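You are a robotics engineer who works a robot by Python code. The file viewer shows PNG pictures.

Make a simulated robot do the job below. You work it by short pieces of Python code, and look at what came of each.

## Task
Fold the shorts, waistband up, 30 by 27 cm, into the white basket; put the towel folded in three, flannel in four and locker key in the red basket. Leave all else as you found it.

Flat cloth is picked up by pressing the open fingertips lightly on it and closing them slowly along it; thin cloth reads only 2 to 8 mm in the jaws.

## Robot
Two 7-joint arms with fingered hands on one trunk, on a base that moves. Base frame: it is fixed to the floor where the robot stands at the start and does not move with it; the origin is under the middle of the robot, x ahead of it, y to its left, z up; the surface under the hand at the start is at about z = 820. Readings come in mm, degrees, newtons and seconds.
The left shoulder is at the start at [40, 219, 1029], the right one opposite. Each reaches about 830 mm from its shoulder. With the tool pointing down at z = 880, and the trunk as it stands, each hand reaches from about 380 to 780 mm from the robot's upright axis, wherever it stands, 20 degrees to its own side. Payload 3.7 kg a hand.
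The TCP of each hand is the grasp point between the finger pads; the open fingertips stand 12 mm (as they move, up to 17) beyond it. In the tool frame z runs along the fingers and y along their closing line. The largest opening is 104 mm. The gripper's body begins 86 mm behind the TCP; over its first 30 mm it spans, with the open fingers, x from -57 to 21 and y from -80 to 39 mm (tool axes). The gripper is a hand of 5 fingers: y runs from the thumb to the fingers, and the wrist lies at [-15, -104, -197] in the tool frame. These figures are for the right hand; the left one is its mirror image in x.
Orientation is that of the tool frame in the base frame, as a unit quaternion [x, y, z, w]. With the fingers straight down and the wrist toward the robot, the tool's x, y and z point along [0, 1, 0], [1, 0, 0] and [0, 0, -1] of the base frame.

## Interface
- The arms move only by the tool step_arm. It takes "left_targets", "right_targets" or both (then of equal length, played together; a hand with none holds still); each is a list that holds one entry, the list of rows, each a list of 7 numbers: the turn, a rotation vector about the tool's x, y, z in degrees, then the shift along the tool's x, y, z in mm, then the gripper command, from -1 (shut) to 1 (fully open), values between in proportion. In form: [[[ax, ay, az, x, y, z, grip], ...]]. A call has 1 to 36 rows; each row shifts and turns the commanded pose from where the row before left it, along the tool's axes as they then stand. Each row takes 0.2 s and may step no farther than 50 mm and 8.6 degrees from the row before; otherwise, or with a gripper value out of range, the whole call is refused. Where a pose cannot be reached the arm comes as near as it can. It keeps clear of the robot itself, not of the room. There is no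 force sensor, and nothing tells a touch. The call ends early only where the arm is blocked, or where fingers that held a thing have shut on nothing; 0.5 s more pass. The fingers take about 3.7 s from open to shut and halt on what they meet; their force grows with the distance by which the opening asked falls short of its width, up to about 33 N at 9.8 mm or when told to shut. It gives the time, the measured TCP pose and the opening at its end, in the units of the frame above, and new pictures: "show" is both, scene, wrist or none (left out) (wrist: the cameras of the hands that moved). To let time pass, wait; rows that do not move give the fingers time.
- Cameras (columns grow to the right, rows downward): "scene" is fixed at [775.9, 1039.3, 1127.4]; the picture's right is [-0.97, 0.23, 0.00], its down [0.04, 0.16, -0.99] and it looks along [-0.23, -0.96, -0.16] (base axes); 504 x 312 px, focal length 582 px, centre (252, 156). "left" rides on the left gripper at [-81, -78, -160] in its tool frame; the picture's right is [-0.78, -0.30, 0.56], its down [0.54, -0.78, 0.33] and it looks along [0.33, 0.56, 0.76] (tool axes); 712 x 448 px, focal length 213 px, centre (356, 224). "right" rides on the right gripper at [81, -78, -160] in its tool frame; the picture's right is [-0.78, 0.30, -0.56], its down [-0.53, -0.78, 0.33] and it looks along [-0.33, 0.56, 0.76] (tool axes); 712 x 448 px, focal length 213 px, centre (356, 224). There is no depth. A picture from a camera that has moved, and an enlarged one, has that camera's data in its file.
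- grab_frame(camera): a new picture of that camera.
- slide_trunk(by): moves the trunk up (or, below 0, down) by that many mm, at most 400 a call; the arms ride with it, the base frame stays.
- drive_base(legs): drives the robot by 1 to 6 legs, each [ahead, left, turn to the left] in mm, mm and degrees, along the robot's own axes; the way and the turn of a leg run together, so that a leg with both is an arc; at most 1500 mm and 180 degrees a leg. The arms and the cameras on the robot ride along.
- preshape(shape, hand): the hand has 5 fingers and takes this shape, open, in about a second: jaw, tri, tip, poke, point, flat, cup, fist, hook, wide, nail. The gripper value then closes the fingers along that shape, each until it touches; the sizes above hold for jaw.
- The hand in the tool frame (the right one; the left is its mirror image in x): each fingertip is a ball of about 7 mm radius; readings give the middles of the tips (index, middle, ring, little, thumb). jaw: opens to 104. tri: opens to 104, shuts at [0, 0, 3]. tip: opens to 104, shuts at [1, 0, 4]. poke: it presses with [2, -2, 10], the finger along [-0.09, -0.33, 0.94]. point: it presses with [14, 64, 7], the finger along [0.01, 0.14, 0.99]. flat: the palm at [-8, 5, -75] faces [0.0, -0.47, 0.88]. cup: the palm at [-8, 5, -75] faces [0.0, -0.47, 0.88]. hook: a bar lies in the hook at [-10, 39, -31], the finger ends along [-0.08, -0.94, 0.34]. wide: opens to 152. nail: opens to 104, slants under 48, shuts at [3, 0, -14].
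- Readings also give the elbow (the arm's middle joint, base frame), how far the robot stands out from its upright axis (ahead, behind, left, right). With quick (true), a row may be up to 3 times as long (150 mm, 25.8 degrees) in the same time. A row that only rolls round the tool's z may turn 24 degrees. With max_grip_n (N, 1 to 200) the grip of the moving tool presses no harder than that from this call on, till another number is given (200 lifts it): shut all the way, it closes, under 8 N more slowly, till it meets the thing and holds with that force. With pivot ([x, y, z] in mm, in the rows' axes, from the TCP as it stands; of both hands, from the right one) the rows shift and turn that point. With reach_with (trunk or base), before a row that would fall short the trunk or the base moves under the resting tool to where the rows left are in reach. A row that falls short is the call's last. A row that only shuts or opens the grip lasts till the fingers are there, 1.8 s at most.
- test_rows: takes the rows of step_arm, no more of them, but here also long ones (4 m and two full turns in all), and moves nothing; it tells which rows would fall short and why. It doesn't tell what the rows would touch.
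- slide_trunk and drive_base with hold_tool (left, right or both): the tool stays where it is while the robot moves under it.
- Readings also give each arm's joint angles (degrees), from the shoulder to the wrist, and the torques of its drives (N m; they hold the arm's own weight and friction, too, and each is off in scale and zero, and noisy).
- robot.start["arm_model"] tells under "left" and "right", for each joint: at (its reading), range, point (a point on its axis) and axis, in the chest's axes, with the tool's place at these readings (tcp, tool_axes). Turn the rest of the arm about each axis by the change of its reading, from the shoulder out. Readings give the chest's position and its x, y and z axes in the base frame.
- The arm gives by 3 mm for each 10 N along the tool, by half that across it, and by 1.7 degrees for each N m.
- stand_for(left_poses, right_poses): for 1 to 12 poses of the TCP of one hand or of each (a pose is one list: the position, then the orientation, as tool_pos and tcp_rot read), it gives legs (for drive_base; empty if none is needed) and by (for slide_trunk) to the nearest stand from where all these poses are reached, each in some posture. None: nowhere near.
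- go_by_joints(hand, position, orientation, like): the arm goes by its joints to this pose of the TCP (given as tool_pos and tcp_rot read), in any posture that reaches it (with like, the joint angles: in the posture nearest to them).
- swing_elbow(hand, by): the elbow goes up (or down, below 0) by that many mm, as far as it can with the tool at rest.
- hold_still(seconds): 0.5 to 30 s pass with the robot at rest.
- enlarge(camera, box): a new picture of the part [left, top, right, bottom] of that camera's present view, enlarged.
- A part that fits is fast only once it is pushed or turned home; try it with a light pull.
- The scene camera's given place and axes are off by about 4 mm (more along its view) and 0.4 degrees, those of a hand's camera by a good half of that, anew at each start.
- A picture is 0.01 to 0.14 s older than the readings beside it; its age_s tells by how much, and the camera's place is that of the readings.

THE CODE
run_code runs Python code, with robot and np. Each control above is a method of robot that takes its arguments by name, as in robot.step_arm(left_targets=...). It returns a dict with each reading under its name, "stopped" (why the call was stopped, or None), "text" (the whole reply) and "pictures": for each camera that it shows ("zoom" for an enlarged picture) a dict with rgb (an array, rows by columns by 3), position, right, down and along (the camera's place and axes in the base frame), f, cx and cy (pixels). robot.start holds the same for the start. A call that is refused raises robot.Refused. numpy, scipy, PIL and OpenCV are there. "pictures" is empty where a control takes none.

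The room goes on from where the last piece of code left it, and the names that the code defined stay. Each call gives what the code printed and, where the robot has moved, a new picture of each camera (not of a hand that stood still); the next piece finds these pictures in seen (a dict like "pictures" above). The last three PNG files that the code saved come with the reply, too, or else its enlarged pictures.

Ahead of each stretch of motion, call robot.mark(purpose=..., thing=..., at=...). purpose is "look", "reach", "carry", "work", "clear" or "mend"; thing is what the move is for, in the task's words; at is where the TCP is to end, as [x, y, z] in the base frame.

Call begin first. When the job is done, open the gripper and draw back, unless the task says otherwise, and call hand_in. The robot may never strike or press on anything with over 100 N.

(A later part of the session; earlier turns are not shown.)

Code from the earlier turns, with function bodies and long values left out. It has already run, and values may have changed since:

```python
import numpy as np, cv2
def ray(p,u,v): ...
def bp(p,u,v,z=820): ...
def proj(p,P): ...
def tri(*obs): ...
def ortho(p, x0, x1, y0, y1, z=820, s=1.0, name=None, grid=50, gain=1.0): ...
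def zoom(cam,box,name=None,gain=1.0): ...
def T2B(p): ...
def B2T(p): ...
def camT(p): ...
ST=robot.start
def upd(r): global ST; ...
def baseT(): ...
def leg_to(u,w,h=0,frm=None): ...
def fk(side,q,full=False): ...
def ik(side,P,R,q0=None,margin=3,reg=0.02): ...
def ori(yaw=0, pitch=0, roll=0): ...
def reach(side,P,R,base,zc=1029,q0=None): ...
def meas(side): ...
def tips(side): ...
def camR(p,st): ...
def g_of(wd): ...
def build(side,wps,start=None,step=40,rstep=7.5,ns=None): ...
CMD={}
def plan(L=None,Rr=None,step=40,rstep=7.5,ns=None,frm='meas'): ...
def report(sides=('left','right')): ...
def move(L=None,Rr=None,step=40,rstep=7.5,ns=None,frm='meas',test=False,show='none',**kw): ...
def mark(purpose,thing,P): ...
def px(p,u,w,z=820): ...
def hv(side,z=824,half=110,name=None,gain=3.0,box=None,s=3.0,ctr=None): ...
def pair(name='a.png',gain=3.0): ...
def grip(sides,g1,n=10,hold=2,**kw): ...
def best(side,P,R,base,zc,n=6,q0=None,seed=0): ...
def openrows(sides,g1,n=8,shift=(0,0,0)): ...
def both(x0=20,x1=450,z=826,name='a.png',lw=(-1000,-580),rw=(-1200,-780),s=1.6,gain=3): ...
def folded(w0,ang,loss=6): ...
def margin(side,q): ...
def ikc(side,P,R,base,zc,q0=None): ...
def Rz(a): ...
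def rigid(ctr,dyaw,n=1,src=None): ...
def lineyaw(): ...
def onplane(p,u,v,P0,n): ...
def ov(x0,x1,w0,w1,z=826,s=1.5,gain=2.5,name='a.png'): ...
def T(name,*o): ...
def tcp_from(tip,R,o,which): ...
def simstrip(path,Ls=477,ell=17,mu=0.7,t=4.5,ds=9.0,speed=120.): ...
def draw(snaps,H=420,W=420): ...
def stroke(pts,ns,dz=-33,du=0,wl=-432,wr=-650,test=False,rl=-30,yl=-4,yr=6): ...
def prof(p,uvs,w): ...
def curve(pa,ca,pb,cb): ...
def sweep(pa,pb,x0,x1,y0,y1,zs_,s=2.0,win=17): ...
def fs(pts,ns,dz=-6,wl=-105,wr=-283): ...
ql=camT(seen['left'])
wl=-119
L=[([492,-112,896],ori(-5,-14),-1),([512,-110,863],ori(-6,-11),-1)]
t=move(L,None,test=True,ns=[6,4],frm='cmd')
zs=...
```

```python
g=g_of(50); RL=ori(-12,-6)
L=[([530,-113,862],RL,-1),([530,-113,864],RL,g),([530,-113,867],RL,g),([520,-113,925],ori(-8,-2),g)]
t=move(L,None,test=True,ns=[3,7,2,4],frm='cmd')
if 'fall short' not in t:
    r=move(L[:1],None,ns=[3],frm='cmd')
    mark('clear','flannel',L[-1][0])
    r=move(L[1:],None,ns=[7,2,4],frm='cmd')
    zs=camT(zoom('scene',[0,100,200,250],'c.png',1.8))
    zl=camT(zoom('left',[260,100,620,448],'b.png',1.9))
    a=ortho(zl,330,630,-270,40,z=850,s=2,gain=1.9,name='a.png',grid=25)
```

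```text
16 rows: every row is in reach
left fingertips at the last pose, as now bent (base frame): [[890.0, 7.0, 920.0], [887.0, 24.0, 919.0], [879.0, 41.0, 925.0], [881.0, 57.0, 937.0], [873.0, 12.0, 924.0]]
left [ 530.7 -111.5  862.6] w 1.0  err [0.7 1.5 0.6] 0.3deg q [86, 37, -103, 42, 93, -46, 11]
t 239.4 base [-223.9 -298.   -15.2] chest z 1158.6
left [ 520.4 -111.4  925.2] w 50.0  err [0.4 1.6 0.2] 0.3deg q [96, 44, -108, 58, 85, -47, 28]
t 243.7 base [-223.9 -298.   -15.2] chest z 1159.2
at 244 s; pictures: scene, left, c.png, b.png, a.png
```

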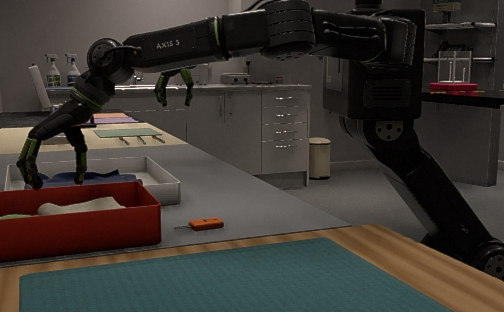

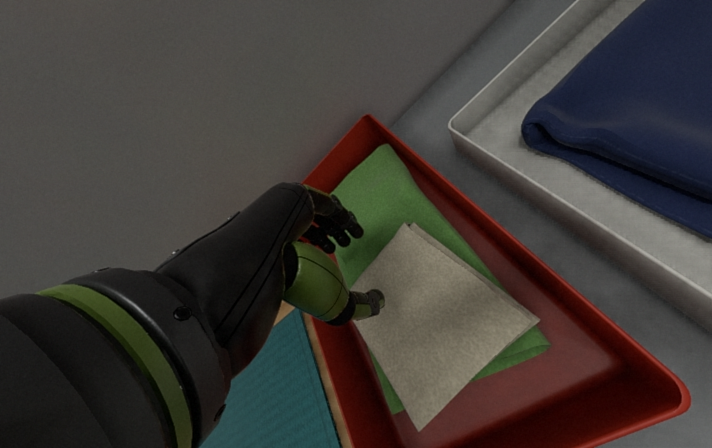

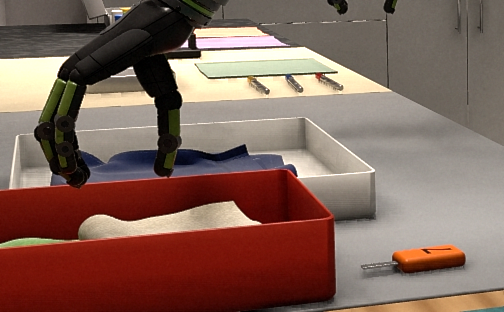

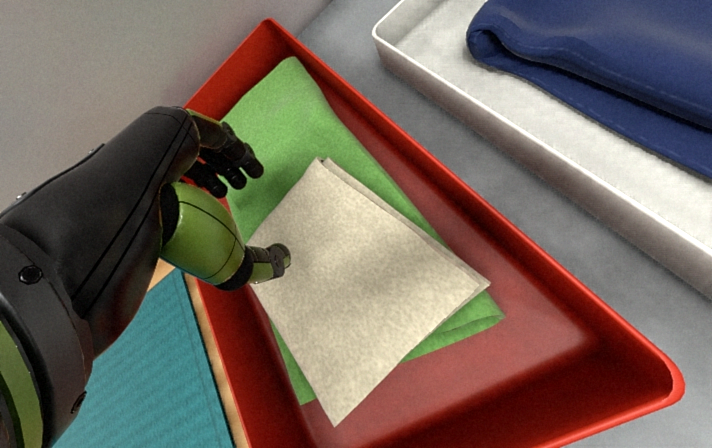

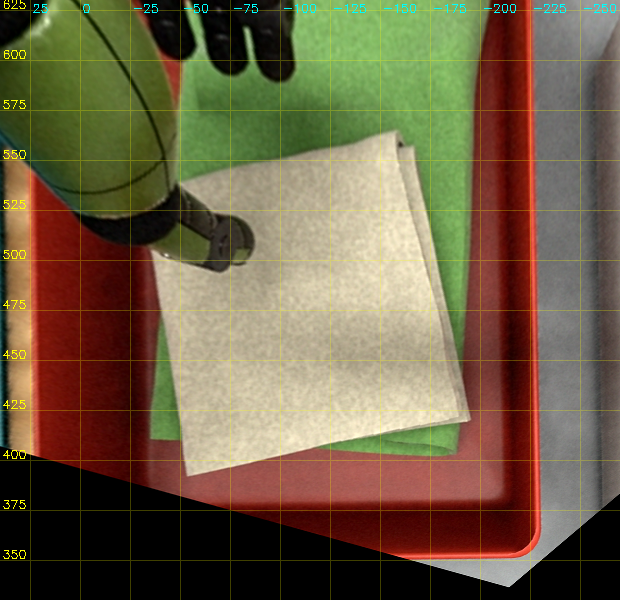

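```python
g=g_of(56); RL=ori(-87)
L=[([400,-100,945],ori(-40),g),([285,-87,925],ori(-80),g),([263,-85,872],RL,g)]
t=move(L,None,test=True,ns=[5,6,3],frm='cmd')
if 'fall short' not in t:
    mark('reach','locker key',[263,-85,834])
    r=move(L,None,ns=[5,6,3],frm='cmd')
    hv('left',z=834,name='a.png',gain=1.8,half=90,s=4)
```

```text
14 rows: every row is in reach
left fingertips at the last pose, as now bent (base frame): [[618.0, -26.0, 867.0], [635.0, -22.0, 867.0], [652.0, -19.0, 871.0], [667.0, -18.0, 884.0], [612.0, 39.0, 868.0]]
left [263.3 -83.4 871.3] w 55.2  err [ 0.3  1.6 -0.7] 0.3deg q [85, 78, -101, 99, 121, -54, -66]
t 246.8 base [-223.9 -298.   -15.2] chest z 1161.0
at 247 s; pictures: scene, left, a.png
```

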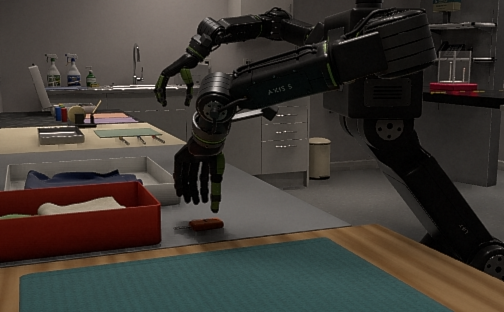

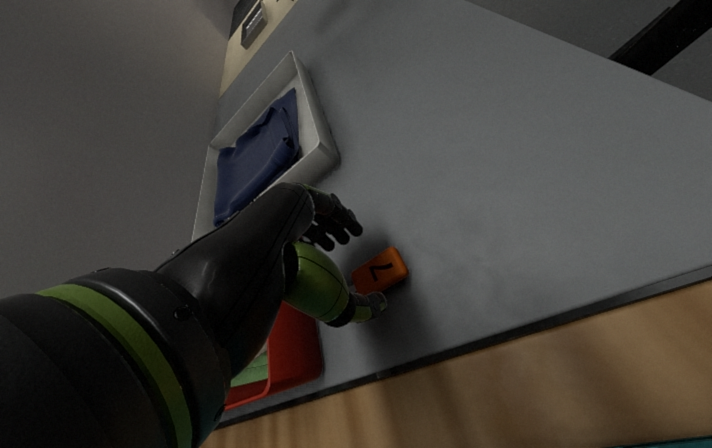

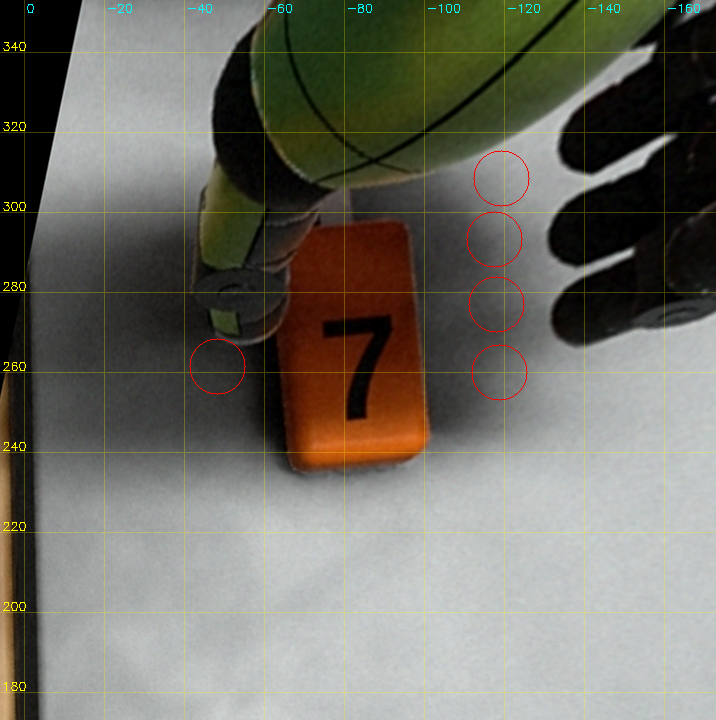

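```python
RL=ori(-85); PK=np.array([266.5,-82.5,835.])
r=move([(PK+[0,0,16],RL,g_of(52)),(PK,RL,g_of(52))],None,ns=[2,3],frm='cmd')
r=grip(('left',),-1,n=2,hold=1,max_grip_n=14)
if ST['left_gripper_width']>25:
    mark('carry','locker key',[620,-122,850])
    r=move([(PK+[0,0,20],RL,-1),(PK+[10,0,105],RL,-1)],None,ns=[2,4],frm='cmd')
z=zoom('left',[280,170,460,350],'a.png',2.4)
zs=camT(zoom('scene',[130,110,290,240],'c.png',1.8))
```

```text
left [266.6 -80.9 834.8] w 52.2  err [ 0.1  1.6 -0.2] 0.3deg q [80, 77, -102, 97, 122, -48, -68]
t 248.0 base [-223.9 -298.   -15.2] chest z 1161.0
left [266.5 -80.7 834.8] w 30.0  err [ 0.   1.8 -0.2] 0.4deg q [80, 77, -102, 97, 122, -48, -68]
t 249.2 base [-223.9 -298.   -15.2] chest z 1161.0
left tq [7.3, 2.27, 6.67, 1.12, 0.41, 0.37, -0.03] tips [[-5.5, 22.0, 4.6], [11.4, 23.0, 3.1], [27.1, 20.8, 0.9], [42.6, 18.5, -12.1], [-1.2, -22.1, 3.3]]
left [277.1 -81.1 940. ] w 29.8  err [0.6 1.4 0. ] 0.3deg q [96, 79, -101, 99, 122, -62, -59]
t 251.0 base [-223.9 -298.   -15.2] chest z 1157.8
at 251 s; pictures: scene, left, a.png, c.png
```

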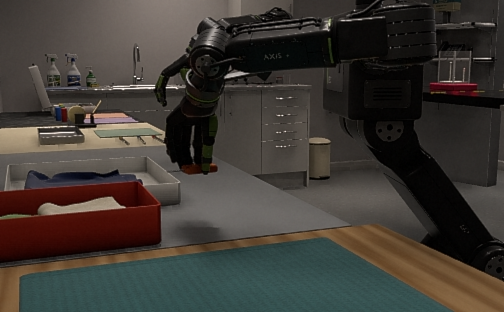

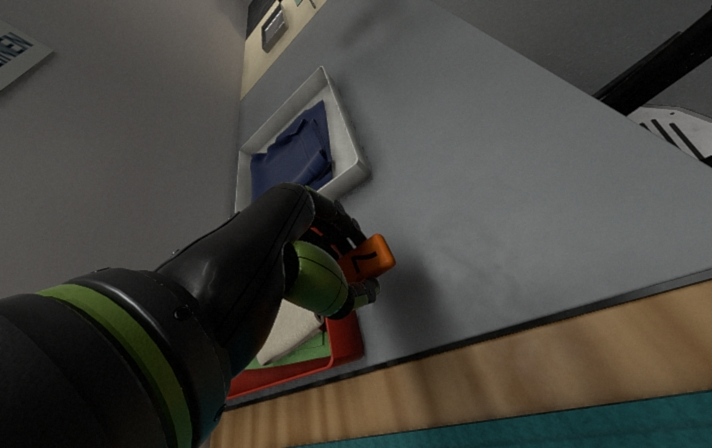

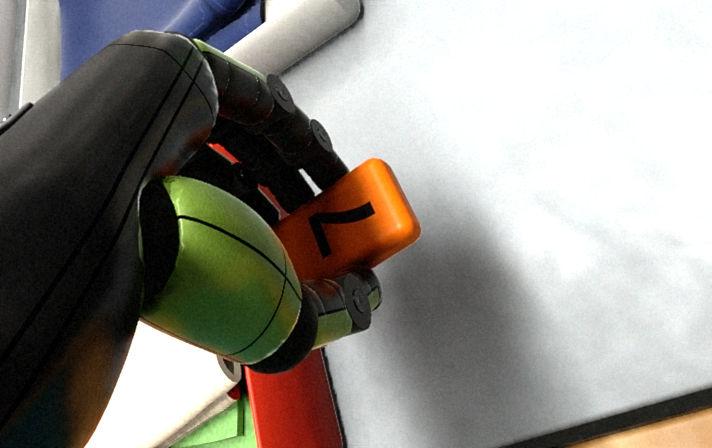

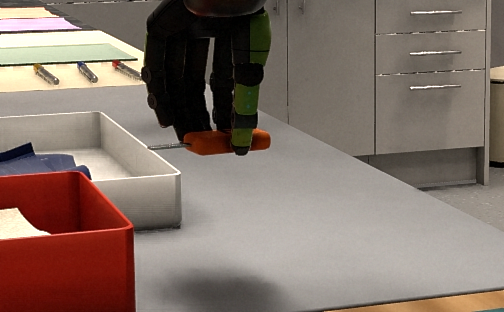

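```python
r=upd(robot.drive_base(legs=[leg_to(-150,-322,-15)])); CMD.clear(); report()
RL=ori(0,2)
L=[([500,-120,945],ori(-25),-1),([622,-140,925],RL,-1),([628,-140,885],RL,-1)]
t=move(L,None,test=True,ns=[8,5,2])
if 'fall short' not in t:
    r=move(L[:1],None,ns=[8])
    zl=camT(zoom('left',[230,60,640,448],'b.png',1.9))
    a=ortho(zl,350,730,-250,10,z=836,s=2,gain=1.9,name='a.png',grid=25)
```

```text
left [ 350.4 -103.7  939.4] w 29.2  q [96, 79, -101, 99, 122, -62, -59]
right [ 245.2 -728.7 1009. ] w 47.2  q [126, 66, -123, 116, -107, 60, -124]
t 252.7 base [-148.6 -325.   -15.2] chest z 1157.9
15 rows: every row is in reach
left fingertips at the last pose, as now bent (base frame): [[1010.0, -3.0, 882.0], [1007.0, 14.0, 882.0], [1004.0, 30.0, 885.0], [1000.0, 45.0, 898.0], [965.0, -3.0, 882.0]]
left [ 500.1 -120.3  945.6] w 29.2  err [ 0.1 -0.3  0.6] 0.3deg q [100, 64, -106, 88, 83, -47, 19]
t 254.9 base [-148.8 -325.   -15.2] chest z 1158.1
at 255 s; pictures: scene, right, left, b.png, a.png
```

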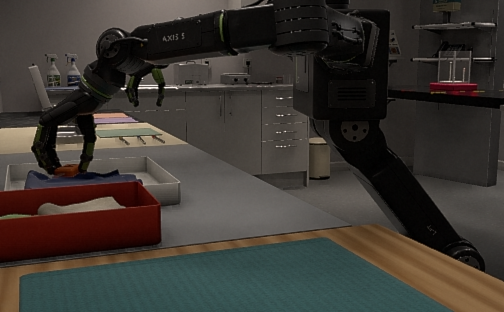

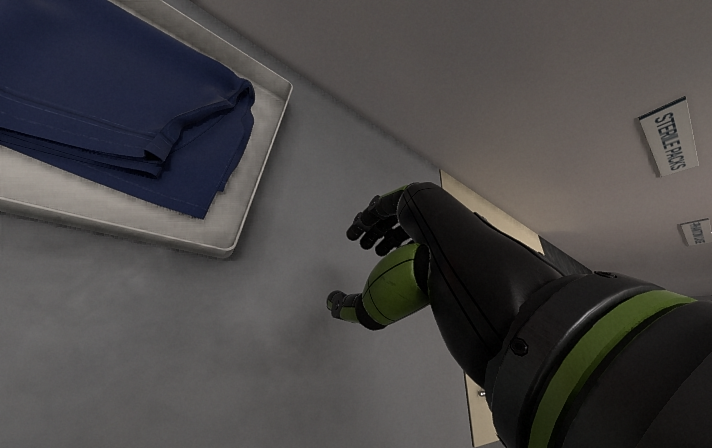

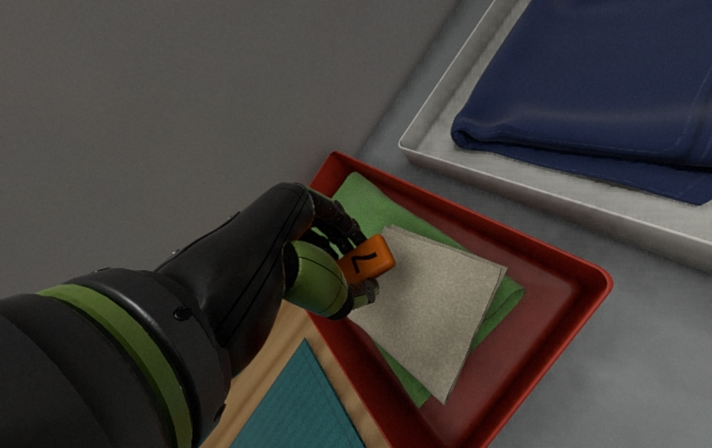

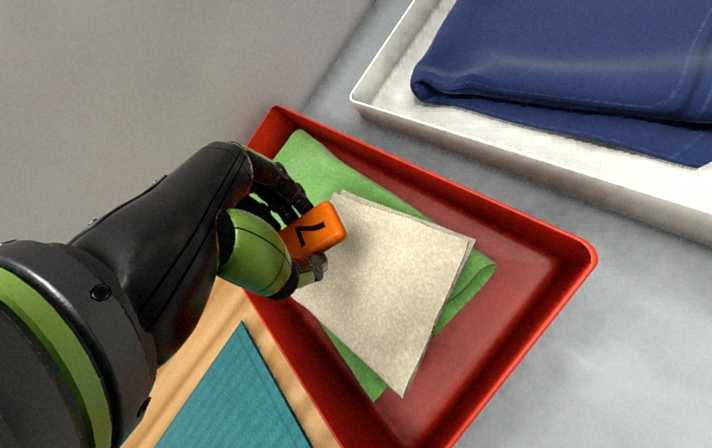

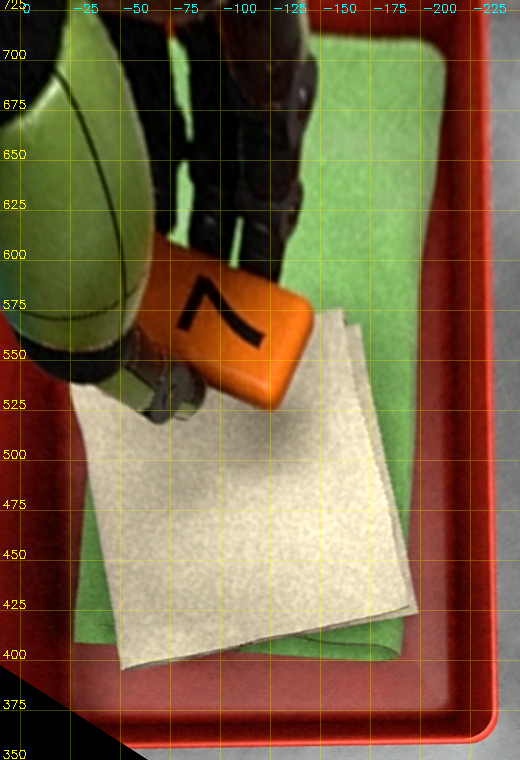

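```python
report()
print(L)
print(move(L[1:]+[([630,-140,851],RL,-1)],None,ns=[5,2,3],frm='cmd',test=True))
from PIL import Image
for c in ('left','scene'):
    r=robot.grab_frame(camera=c)
    Image.fromarray(r['pictures'][c]['rgb']).save(f'{c}_now.png')
```

```text
left [ 500.1 -120.3  945.6] w 29.2  err [ 0.1 -0.3  0.6] 0.3deg q [100, 64, -106, 88, 83, -47, 19]
right [ 244.4 -728.6 1009.7] w 47.2  q [126, 66, -123, 116, -107, 60, -124]
t 254.9 base [-148.8 -325.   -15.2] chest z 1158.1
[([500, -120, 945], array([[ 0.42261826,  0.90630779,  0.        ],
       [ 0.90630779, -0.42261826,  0.        ],
       [ 0.        ,  0.        , -1.        ]]), -1), ([622, -140, 925], array([[ 0.        ,  0.99939083,  0.0348995 ],
       [ 1.        ,  0.        ,  0.        ],
       [ 0.        ,  0.0348995 , -0.99939083]]), -1), ([628, -140, 885], array([[ 0.        ,  0.99939083,  0.0348995 ],
       [ 1.        ,  0.        ,  0.        ],
       [ 0.        ,  0.0348995 , -0.99939083]]), -1)]
10 rows: every row is in reach
left fingertips at the last pose, as now bent (base frame): [[1012.0, -3.0, 848.0], [1010.0, 14.0, 848.0], [1006.0, 31.0, 851.0], [1002.0, 45.0, 864.0], [967.0, -3.0, 848.0]]
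every row is in reach
left fingertips at the last pose, as now bent (base frame): [[1012.0, -3.0, 848.0], [1010.0, 14.0, 848.0], [1006.0, 31.0, 851.0], [1002.0, 45.0, 864.0], [967.0, -3.0, 848.0]]
at 255 s; pictures: scene, left_now.png, scene_now.png
```

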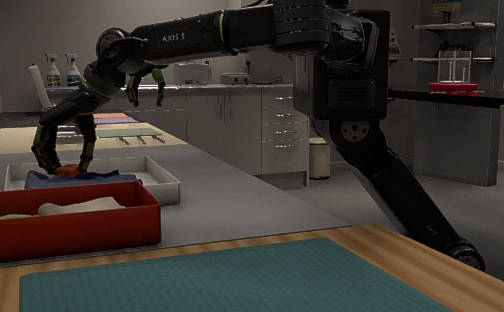

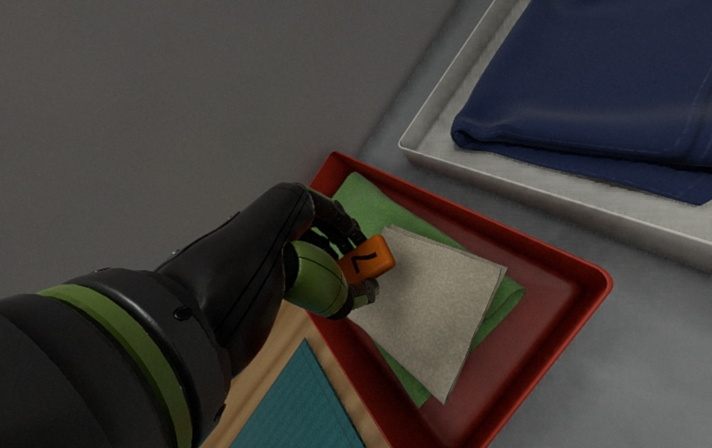

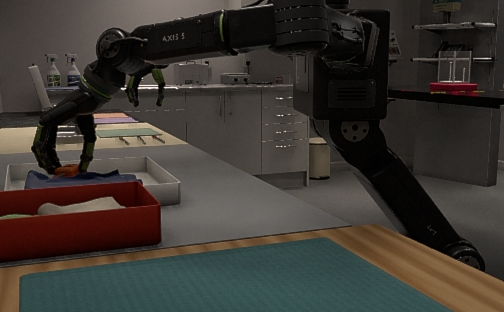

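```python
mark('carry','locker key',[630,-140,851])
r=move(L[1:]+[([630,-140,851],RL,-1)],None,ns=[5,2,3],frm='cmd')
print(r['stopped'], ST['left_joint torques'])
p=zoom('left',[250,150,500,380],'z1.png',gain=1.5)
```

```text
left [ 630.4 -140.5  852.1] w 29.2  err [ 0.4 -0.5  1.1] 0.3deg q [85, 35, -108, 44, 79, -38, 36]
t 257.4 base [-148.8 -325.   -15.2] chest z 1157.5
None [14.96, 1.33, 3.9, -1.19, -0.31, 0.8, 0.03]
at 257 s; pictures: scene, left, z1.png
```

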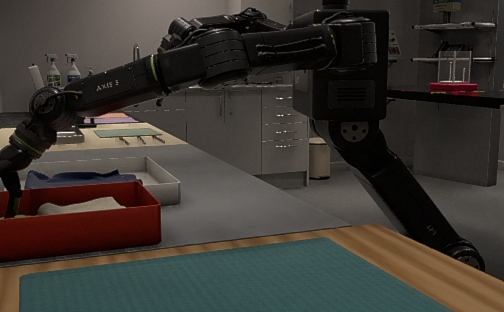

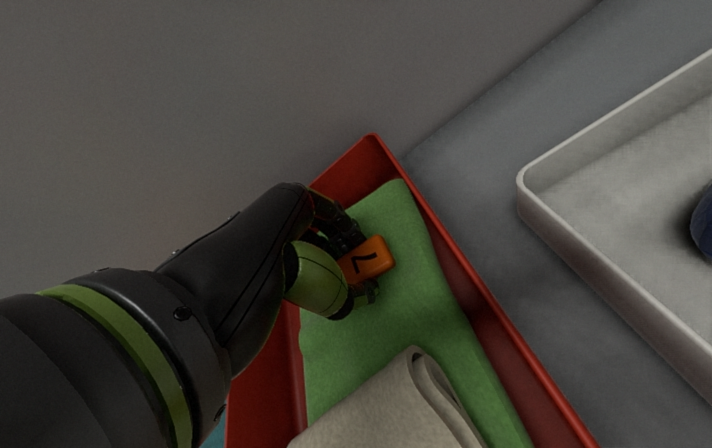

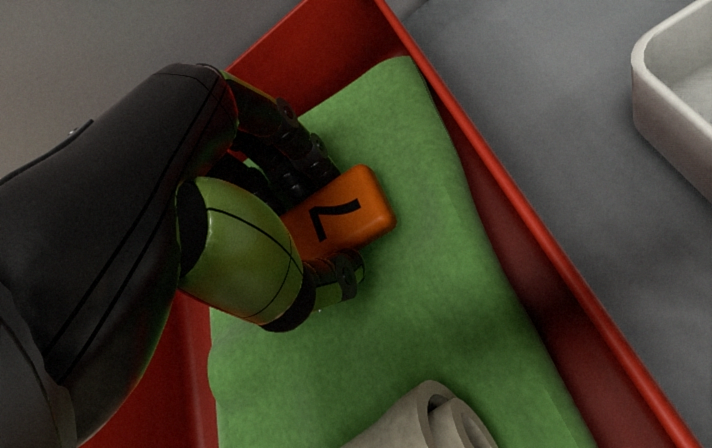

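```python
mark('clear','locker key',[622,-140,935])
g=g_of(48)
print(g)
r=move([([630,-140,849],RL,g_of(27)),([630,-140,849],RL,g),([630,-140,849],RL,g),([629,-140,875],RL,g),([622,-140,935],RL,g)],None,ns=[2,5,1,2,3],frm='cmd')
print(r['stopped'])
p=zoom('left',[250,150,500,380],'z1.png',gain=1.5)
```

```text
-0.07692307692307687
left [ 622.2 -141.   935.7] w 48.0  err [ 0.2 -1.   0.7] 0.1deg q [95, 39, -108, 53, 78, -47, 39]
t 261.0 base [-148.8 -325.   -15.2] chest z 1158.8
None
at 261 s; pictures: scene, left, z1.png
```

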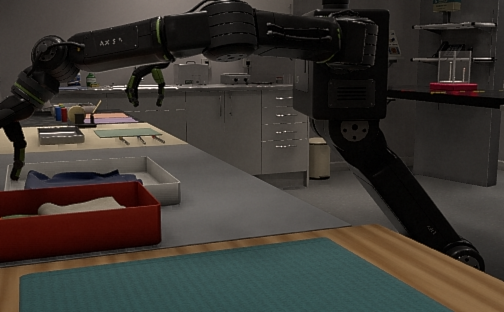

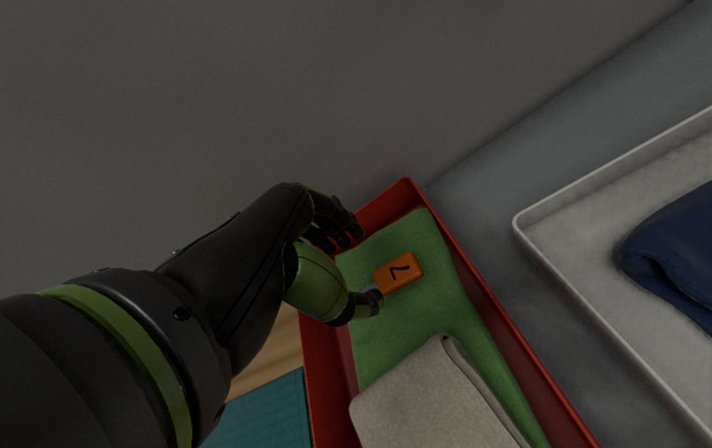

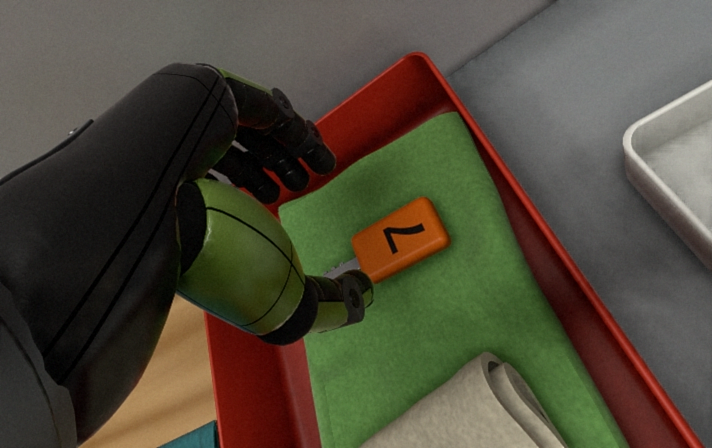

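```python
Lw=[([540,-160,990],ori(-8,0),0.4),([370,-200,1030],ori(-15,0),1.0)]
t=move(Lw,None,ns=[3,5],frm='cmd',test=True)
if 'fall short' not in t:
    mark('clear','locker key',Lw[-1][0])
    r=move(Lw,None,ns=[3,5],frm='cmd')
    print(r['stopped'])
    p=zoom('left',[330,40,712,330],'z1.png',gain=1.6)
    p=zoom('scene',[0,130,220,270],'z2.png',gain=1.6)
```

```text
8 rows: every row is in reach
left fingertips at the last pose, as now bent (base frame): [[769.0, -104.0, 1026.0], [771.0, -87.0, 1026.0], [775.0, -71.0, 1030.0], [777.0, -57.0, 1042.0], [708.0, -90.0, 1027.0]]
left [ 370.  -200.2 1030.8] w 103.5  err [ 0.  -0.2  0.8] 0.3deg q [118, 64, -108, 121, 71, -70, 61]
t 263.2 base [-148.8 -325.   -15.2] chest z 1157.5
None
at 263 s; pictures: scene, left, z1.png, z2.png
```

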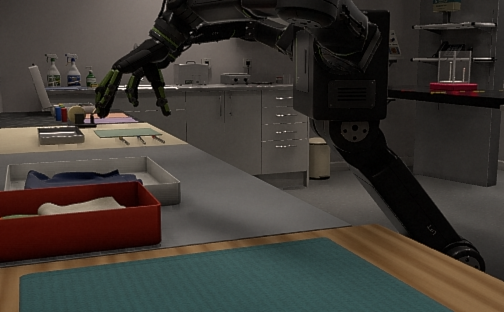

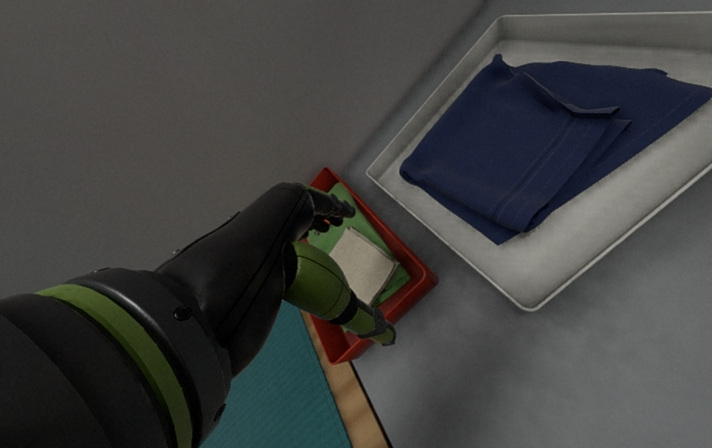

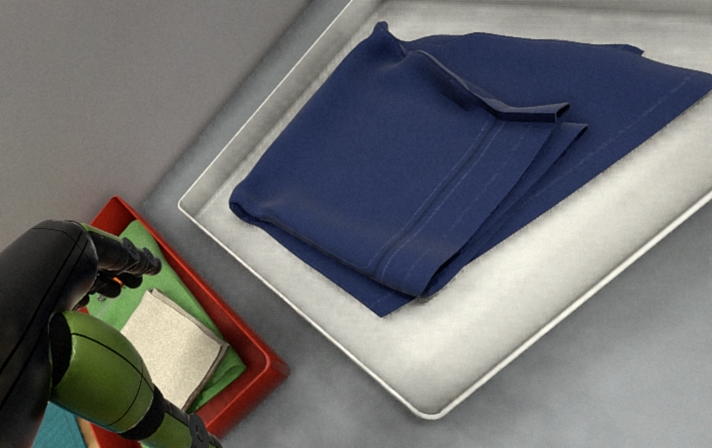

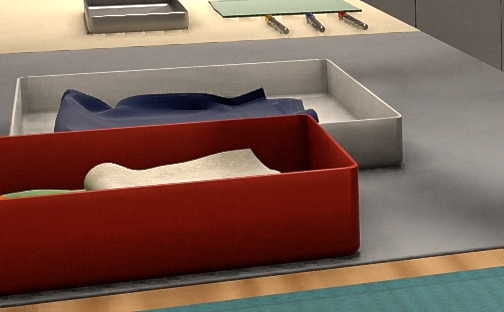

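```python
pl=zoom('left',[360,0,712,320])
try:
    im=ortho(camT(pl),240,640,-660,-250,z=836,s=1.6,name='o_short.png',gain=1.7)
except Exception as e:
    print('err',e)
pr=robot.grab_frame(camera='right')['pictures']['right']
Image.fromarray(np.clip(pr['rgb']*1.5,0,255).astype(np.uint8)).save('right_now.png')
p=zoom('left',[290,160,450,370],'z1.png',gain=1.6)
report()
```

```text
left [ 370.  -200.2 1030.8] w 103.5  err [ 0.  -0.2  0.8] 0.3deg q [118, 64, -108, 121, 71, -70, 61]
right [ 245.1 -729.3 1009. ] w 47.2  q [125, 66, -123, 116, -107, 60, -124]
t 263.2 base [-148.8 -325.   -15.2] chest z 1157.5
at 263 s; pictures: o_short.png, right_now.png, z1.png
```

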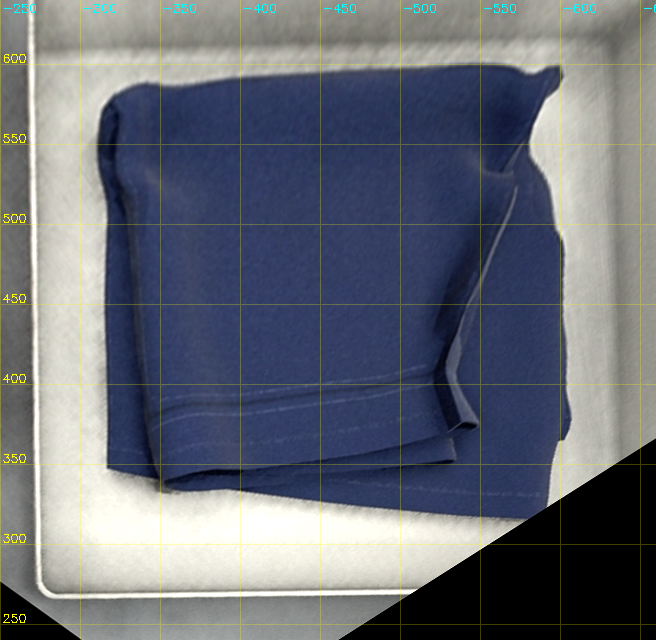

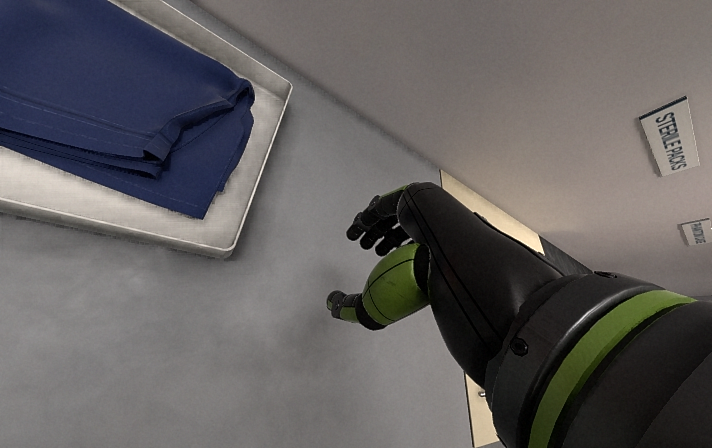

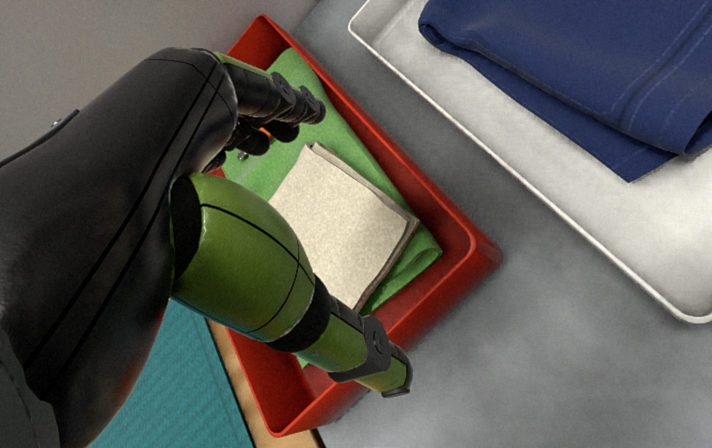

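Request:
hand_in()

```text
Handed in.
```

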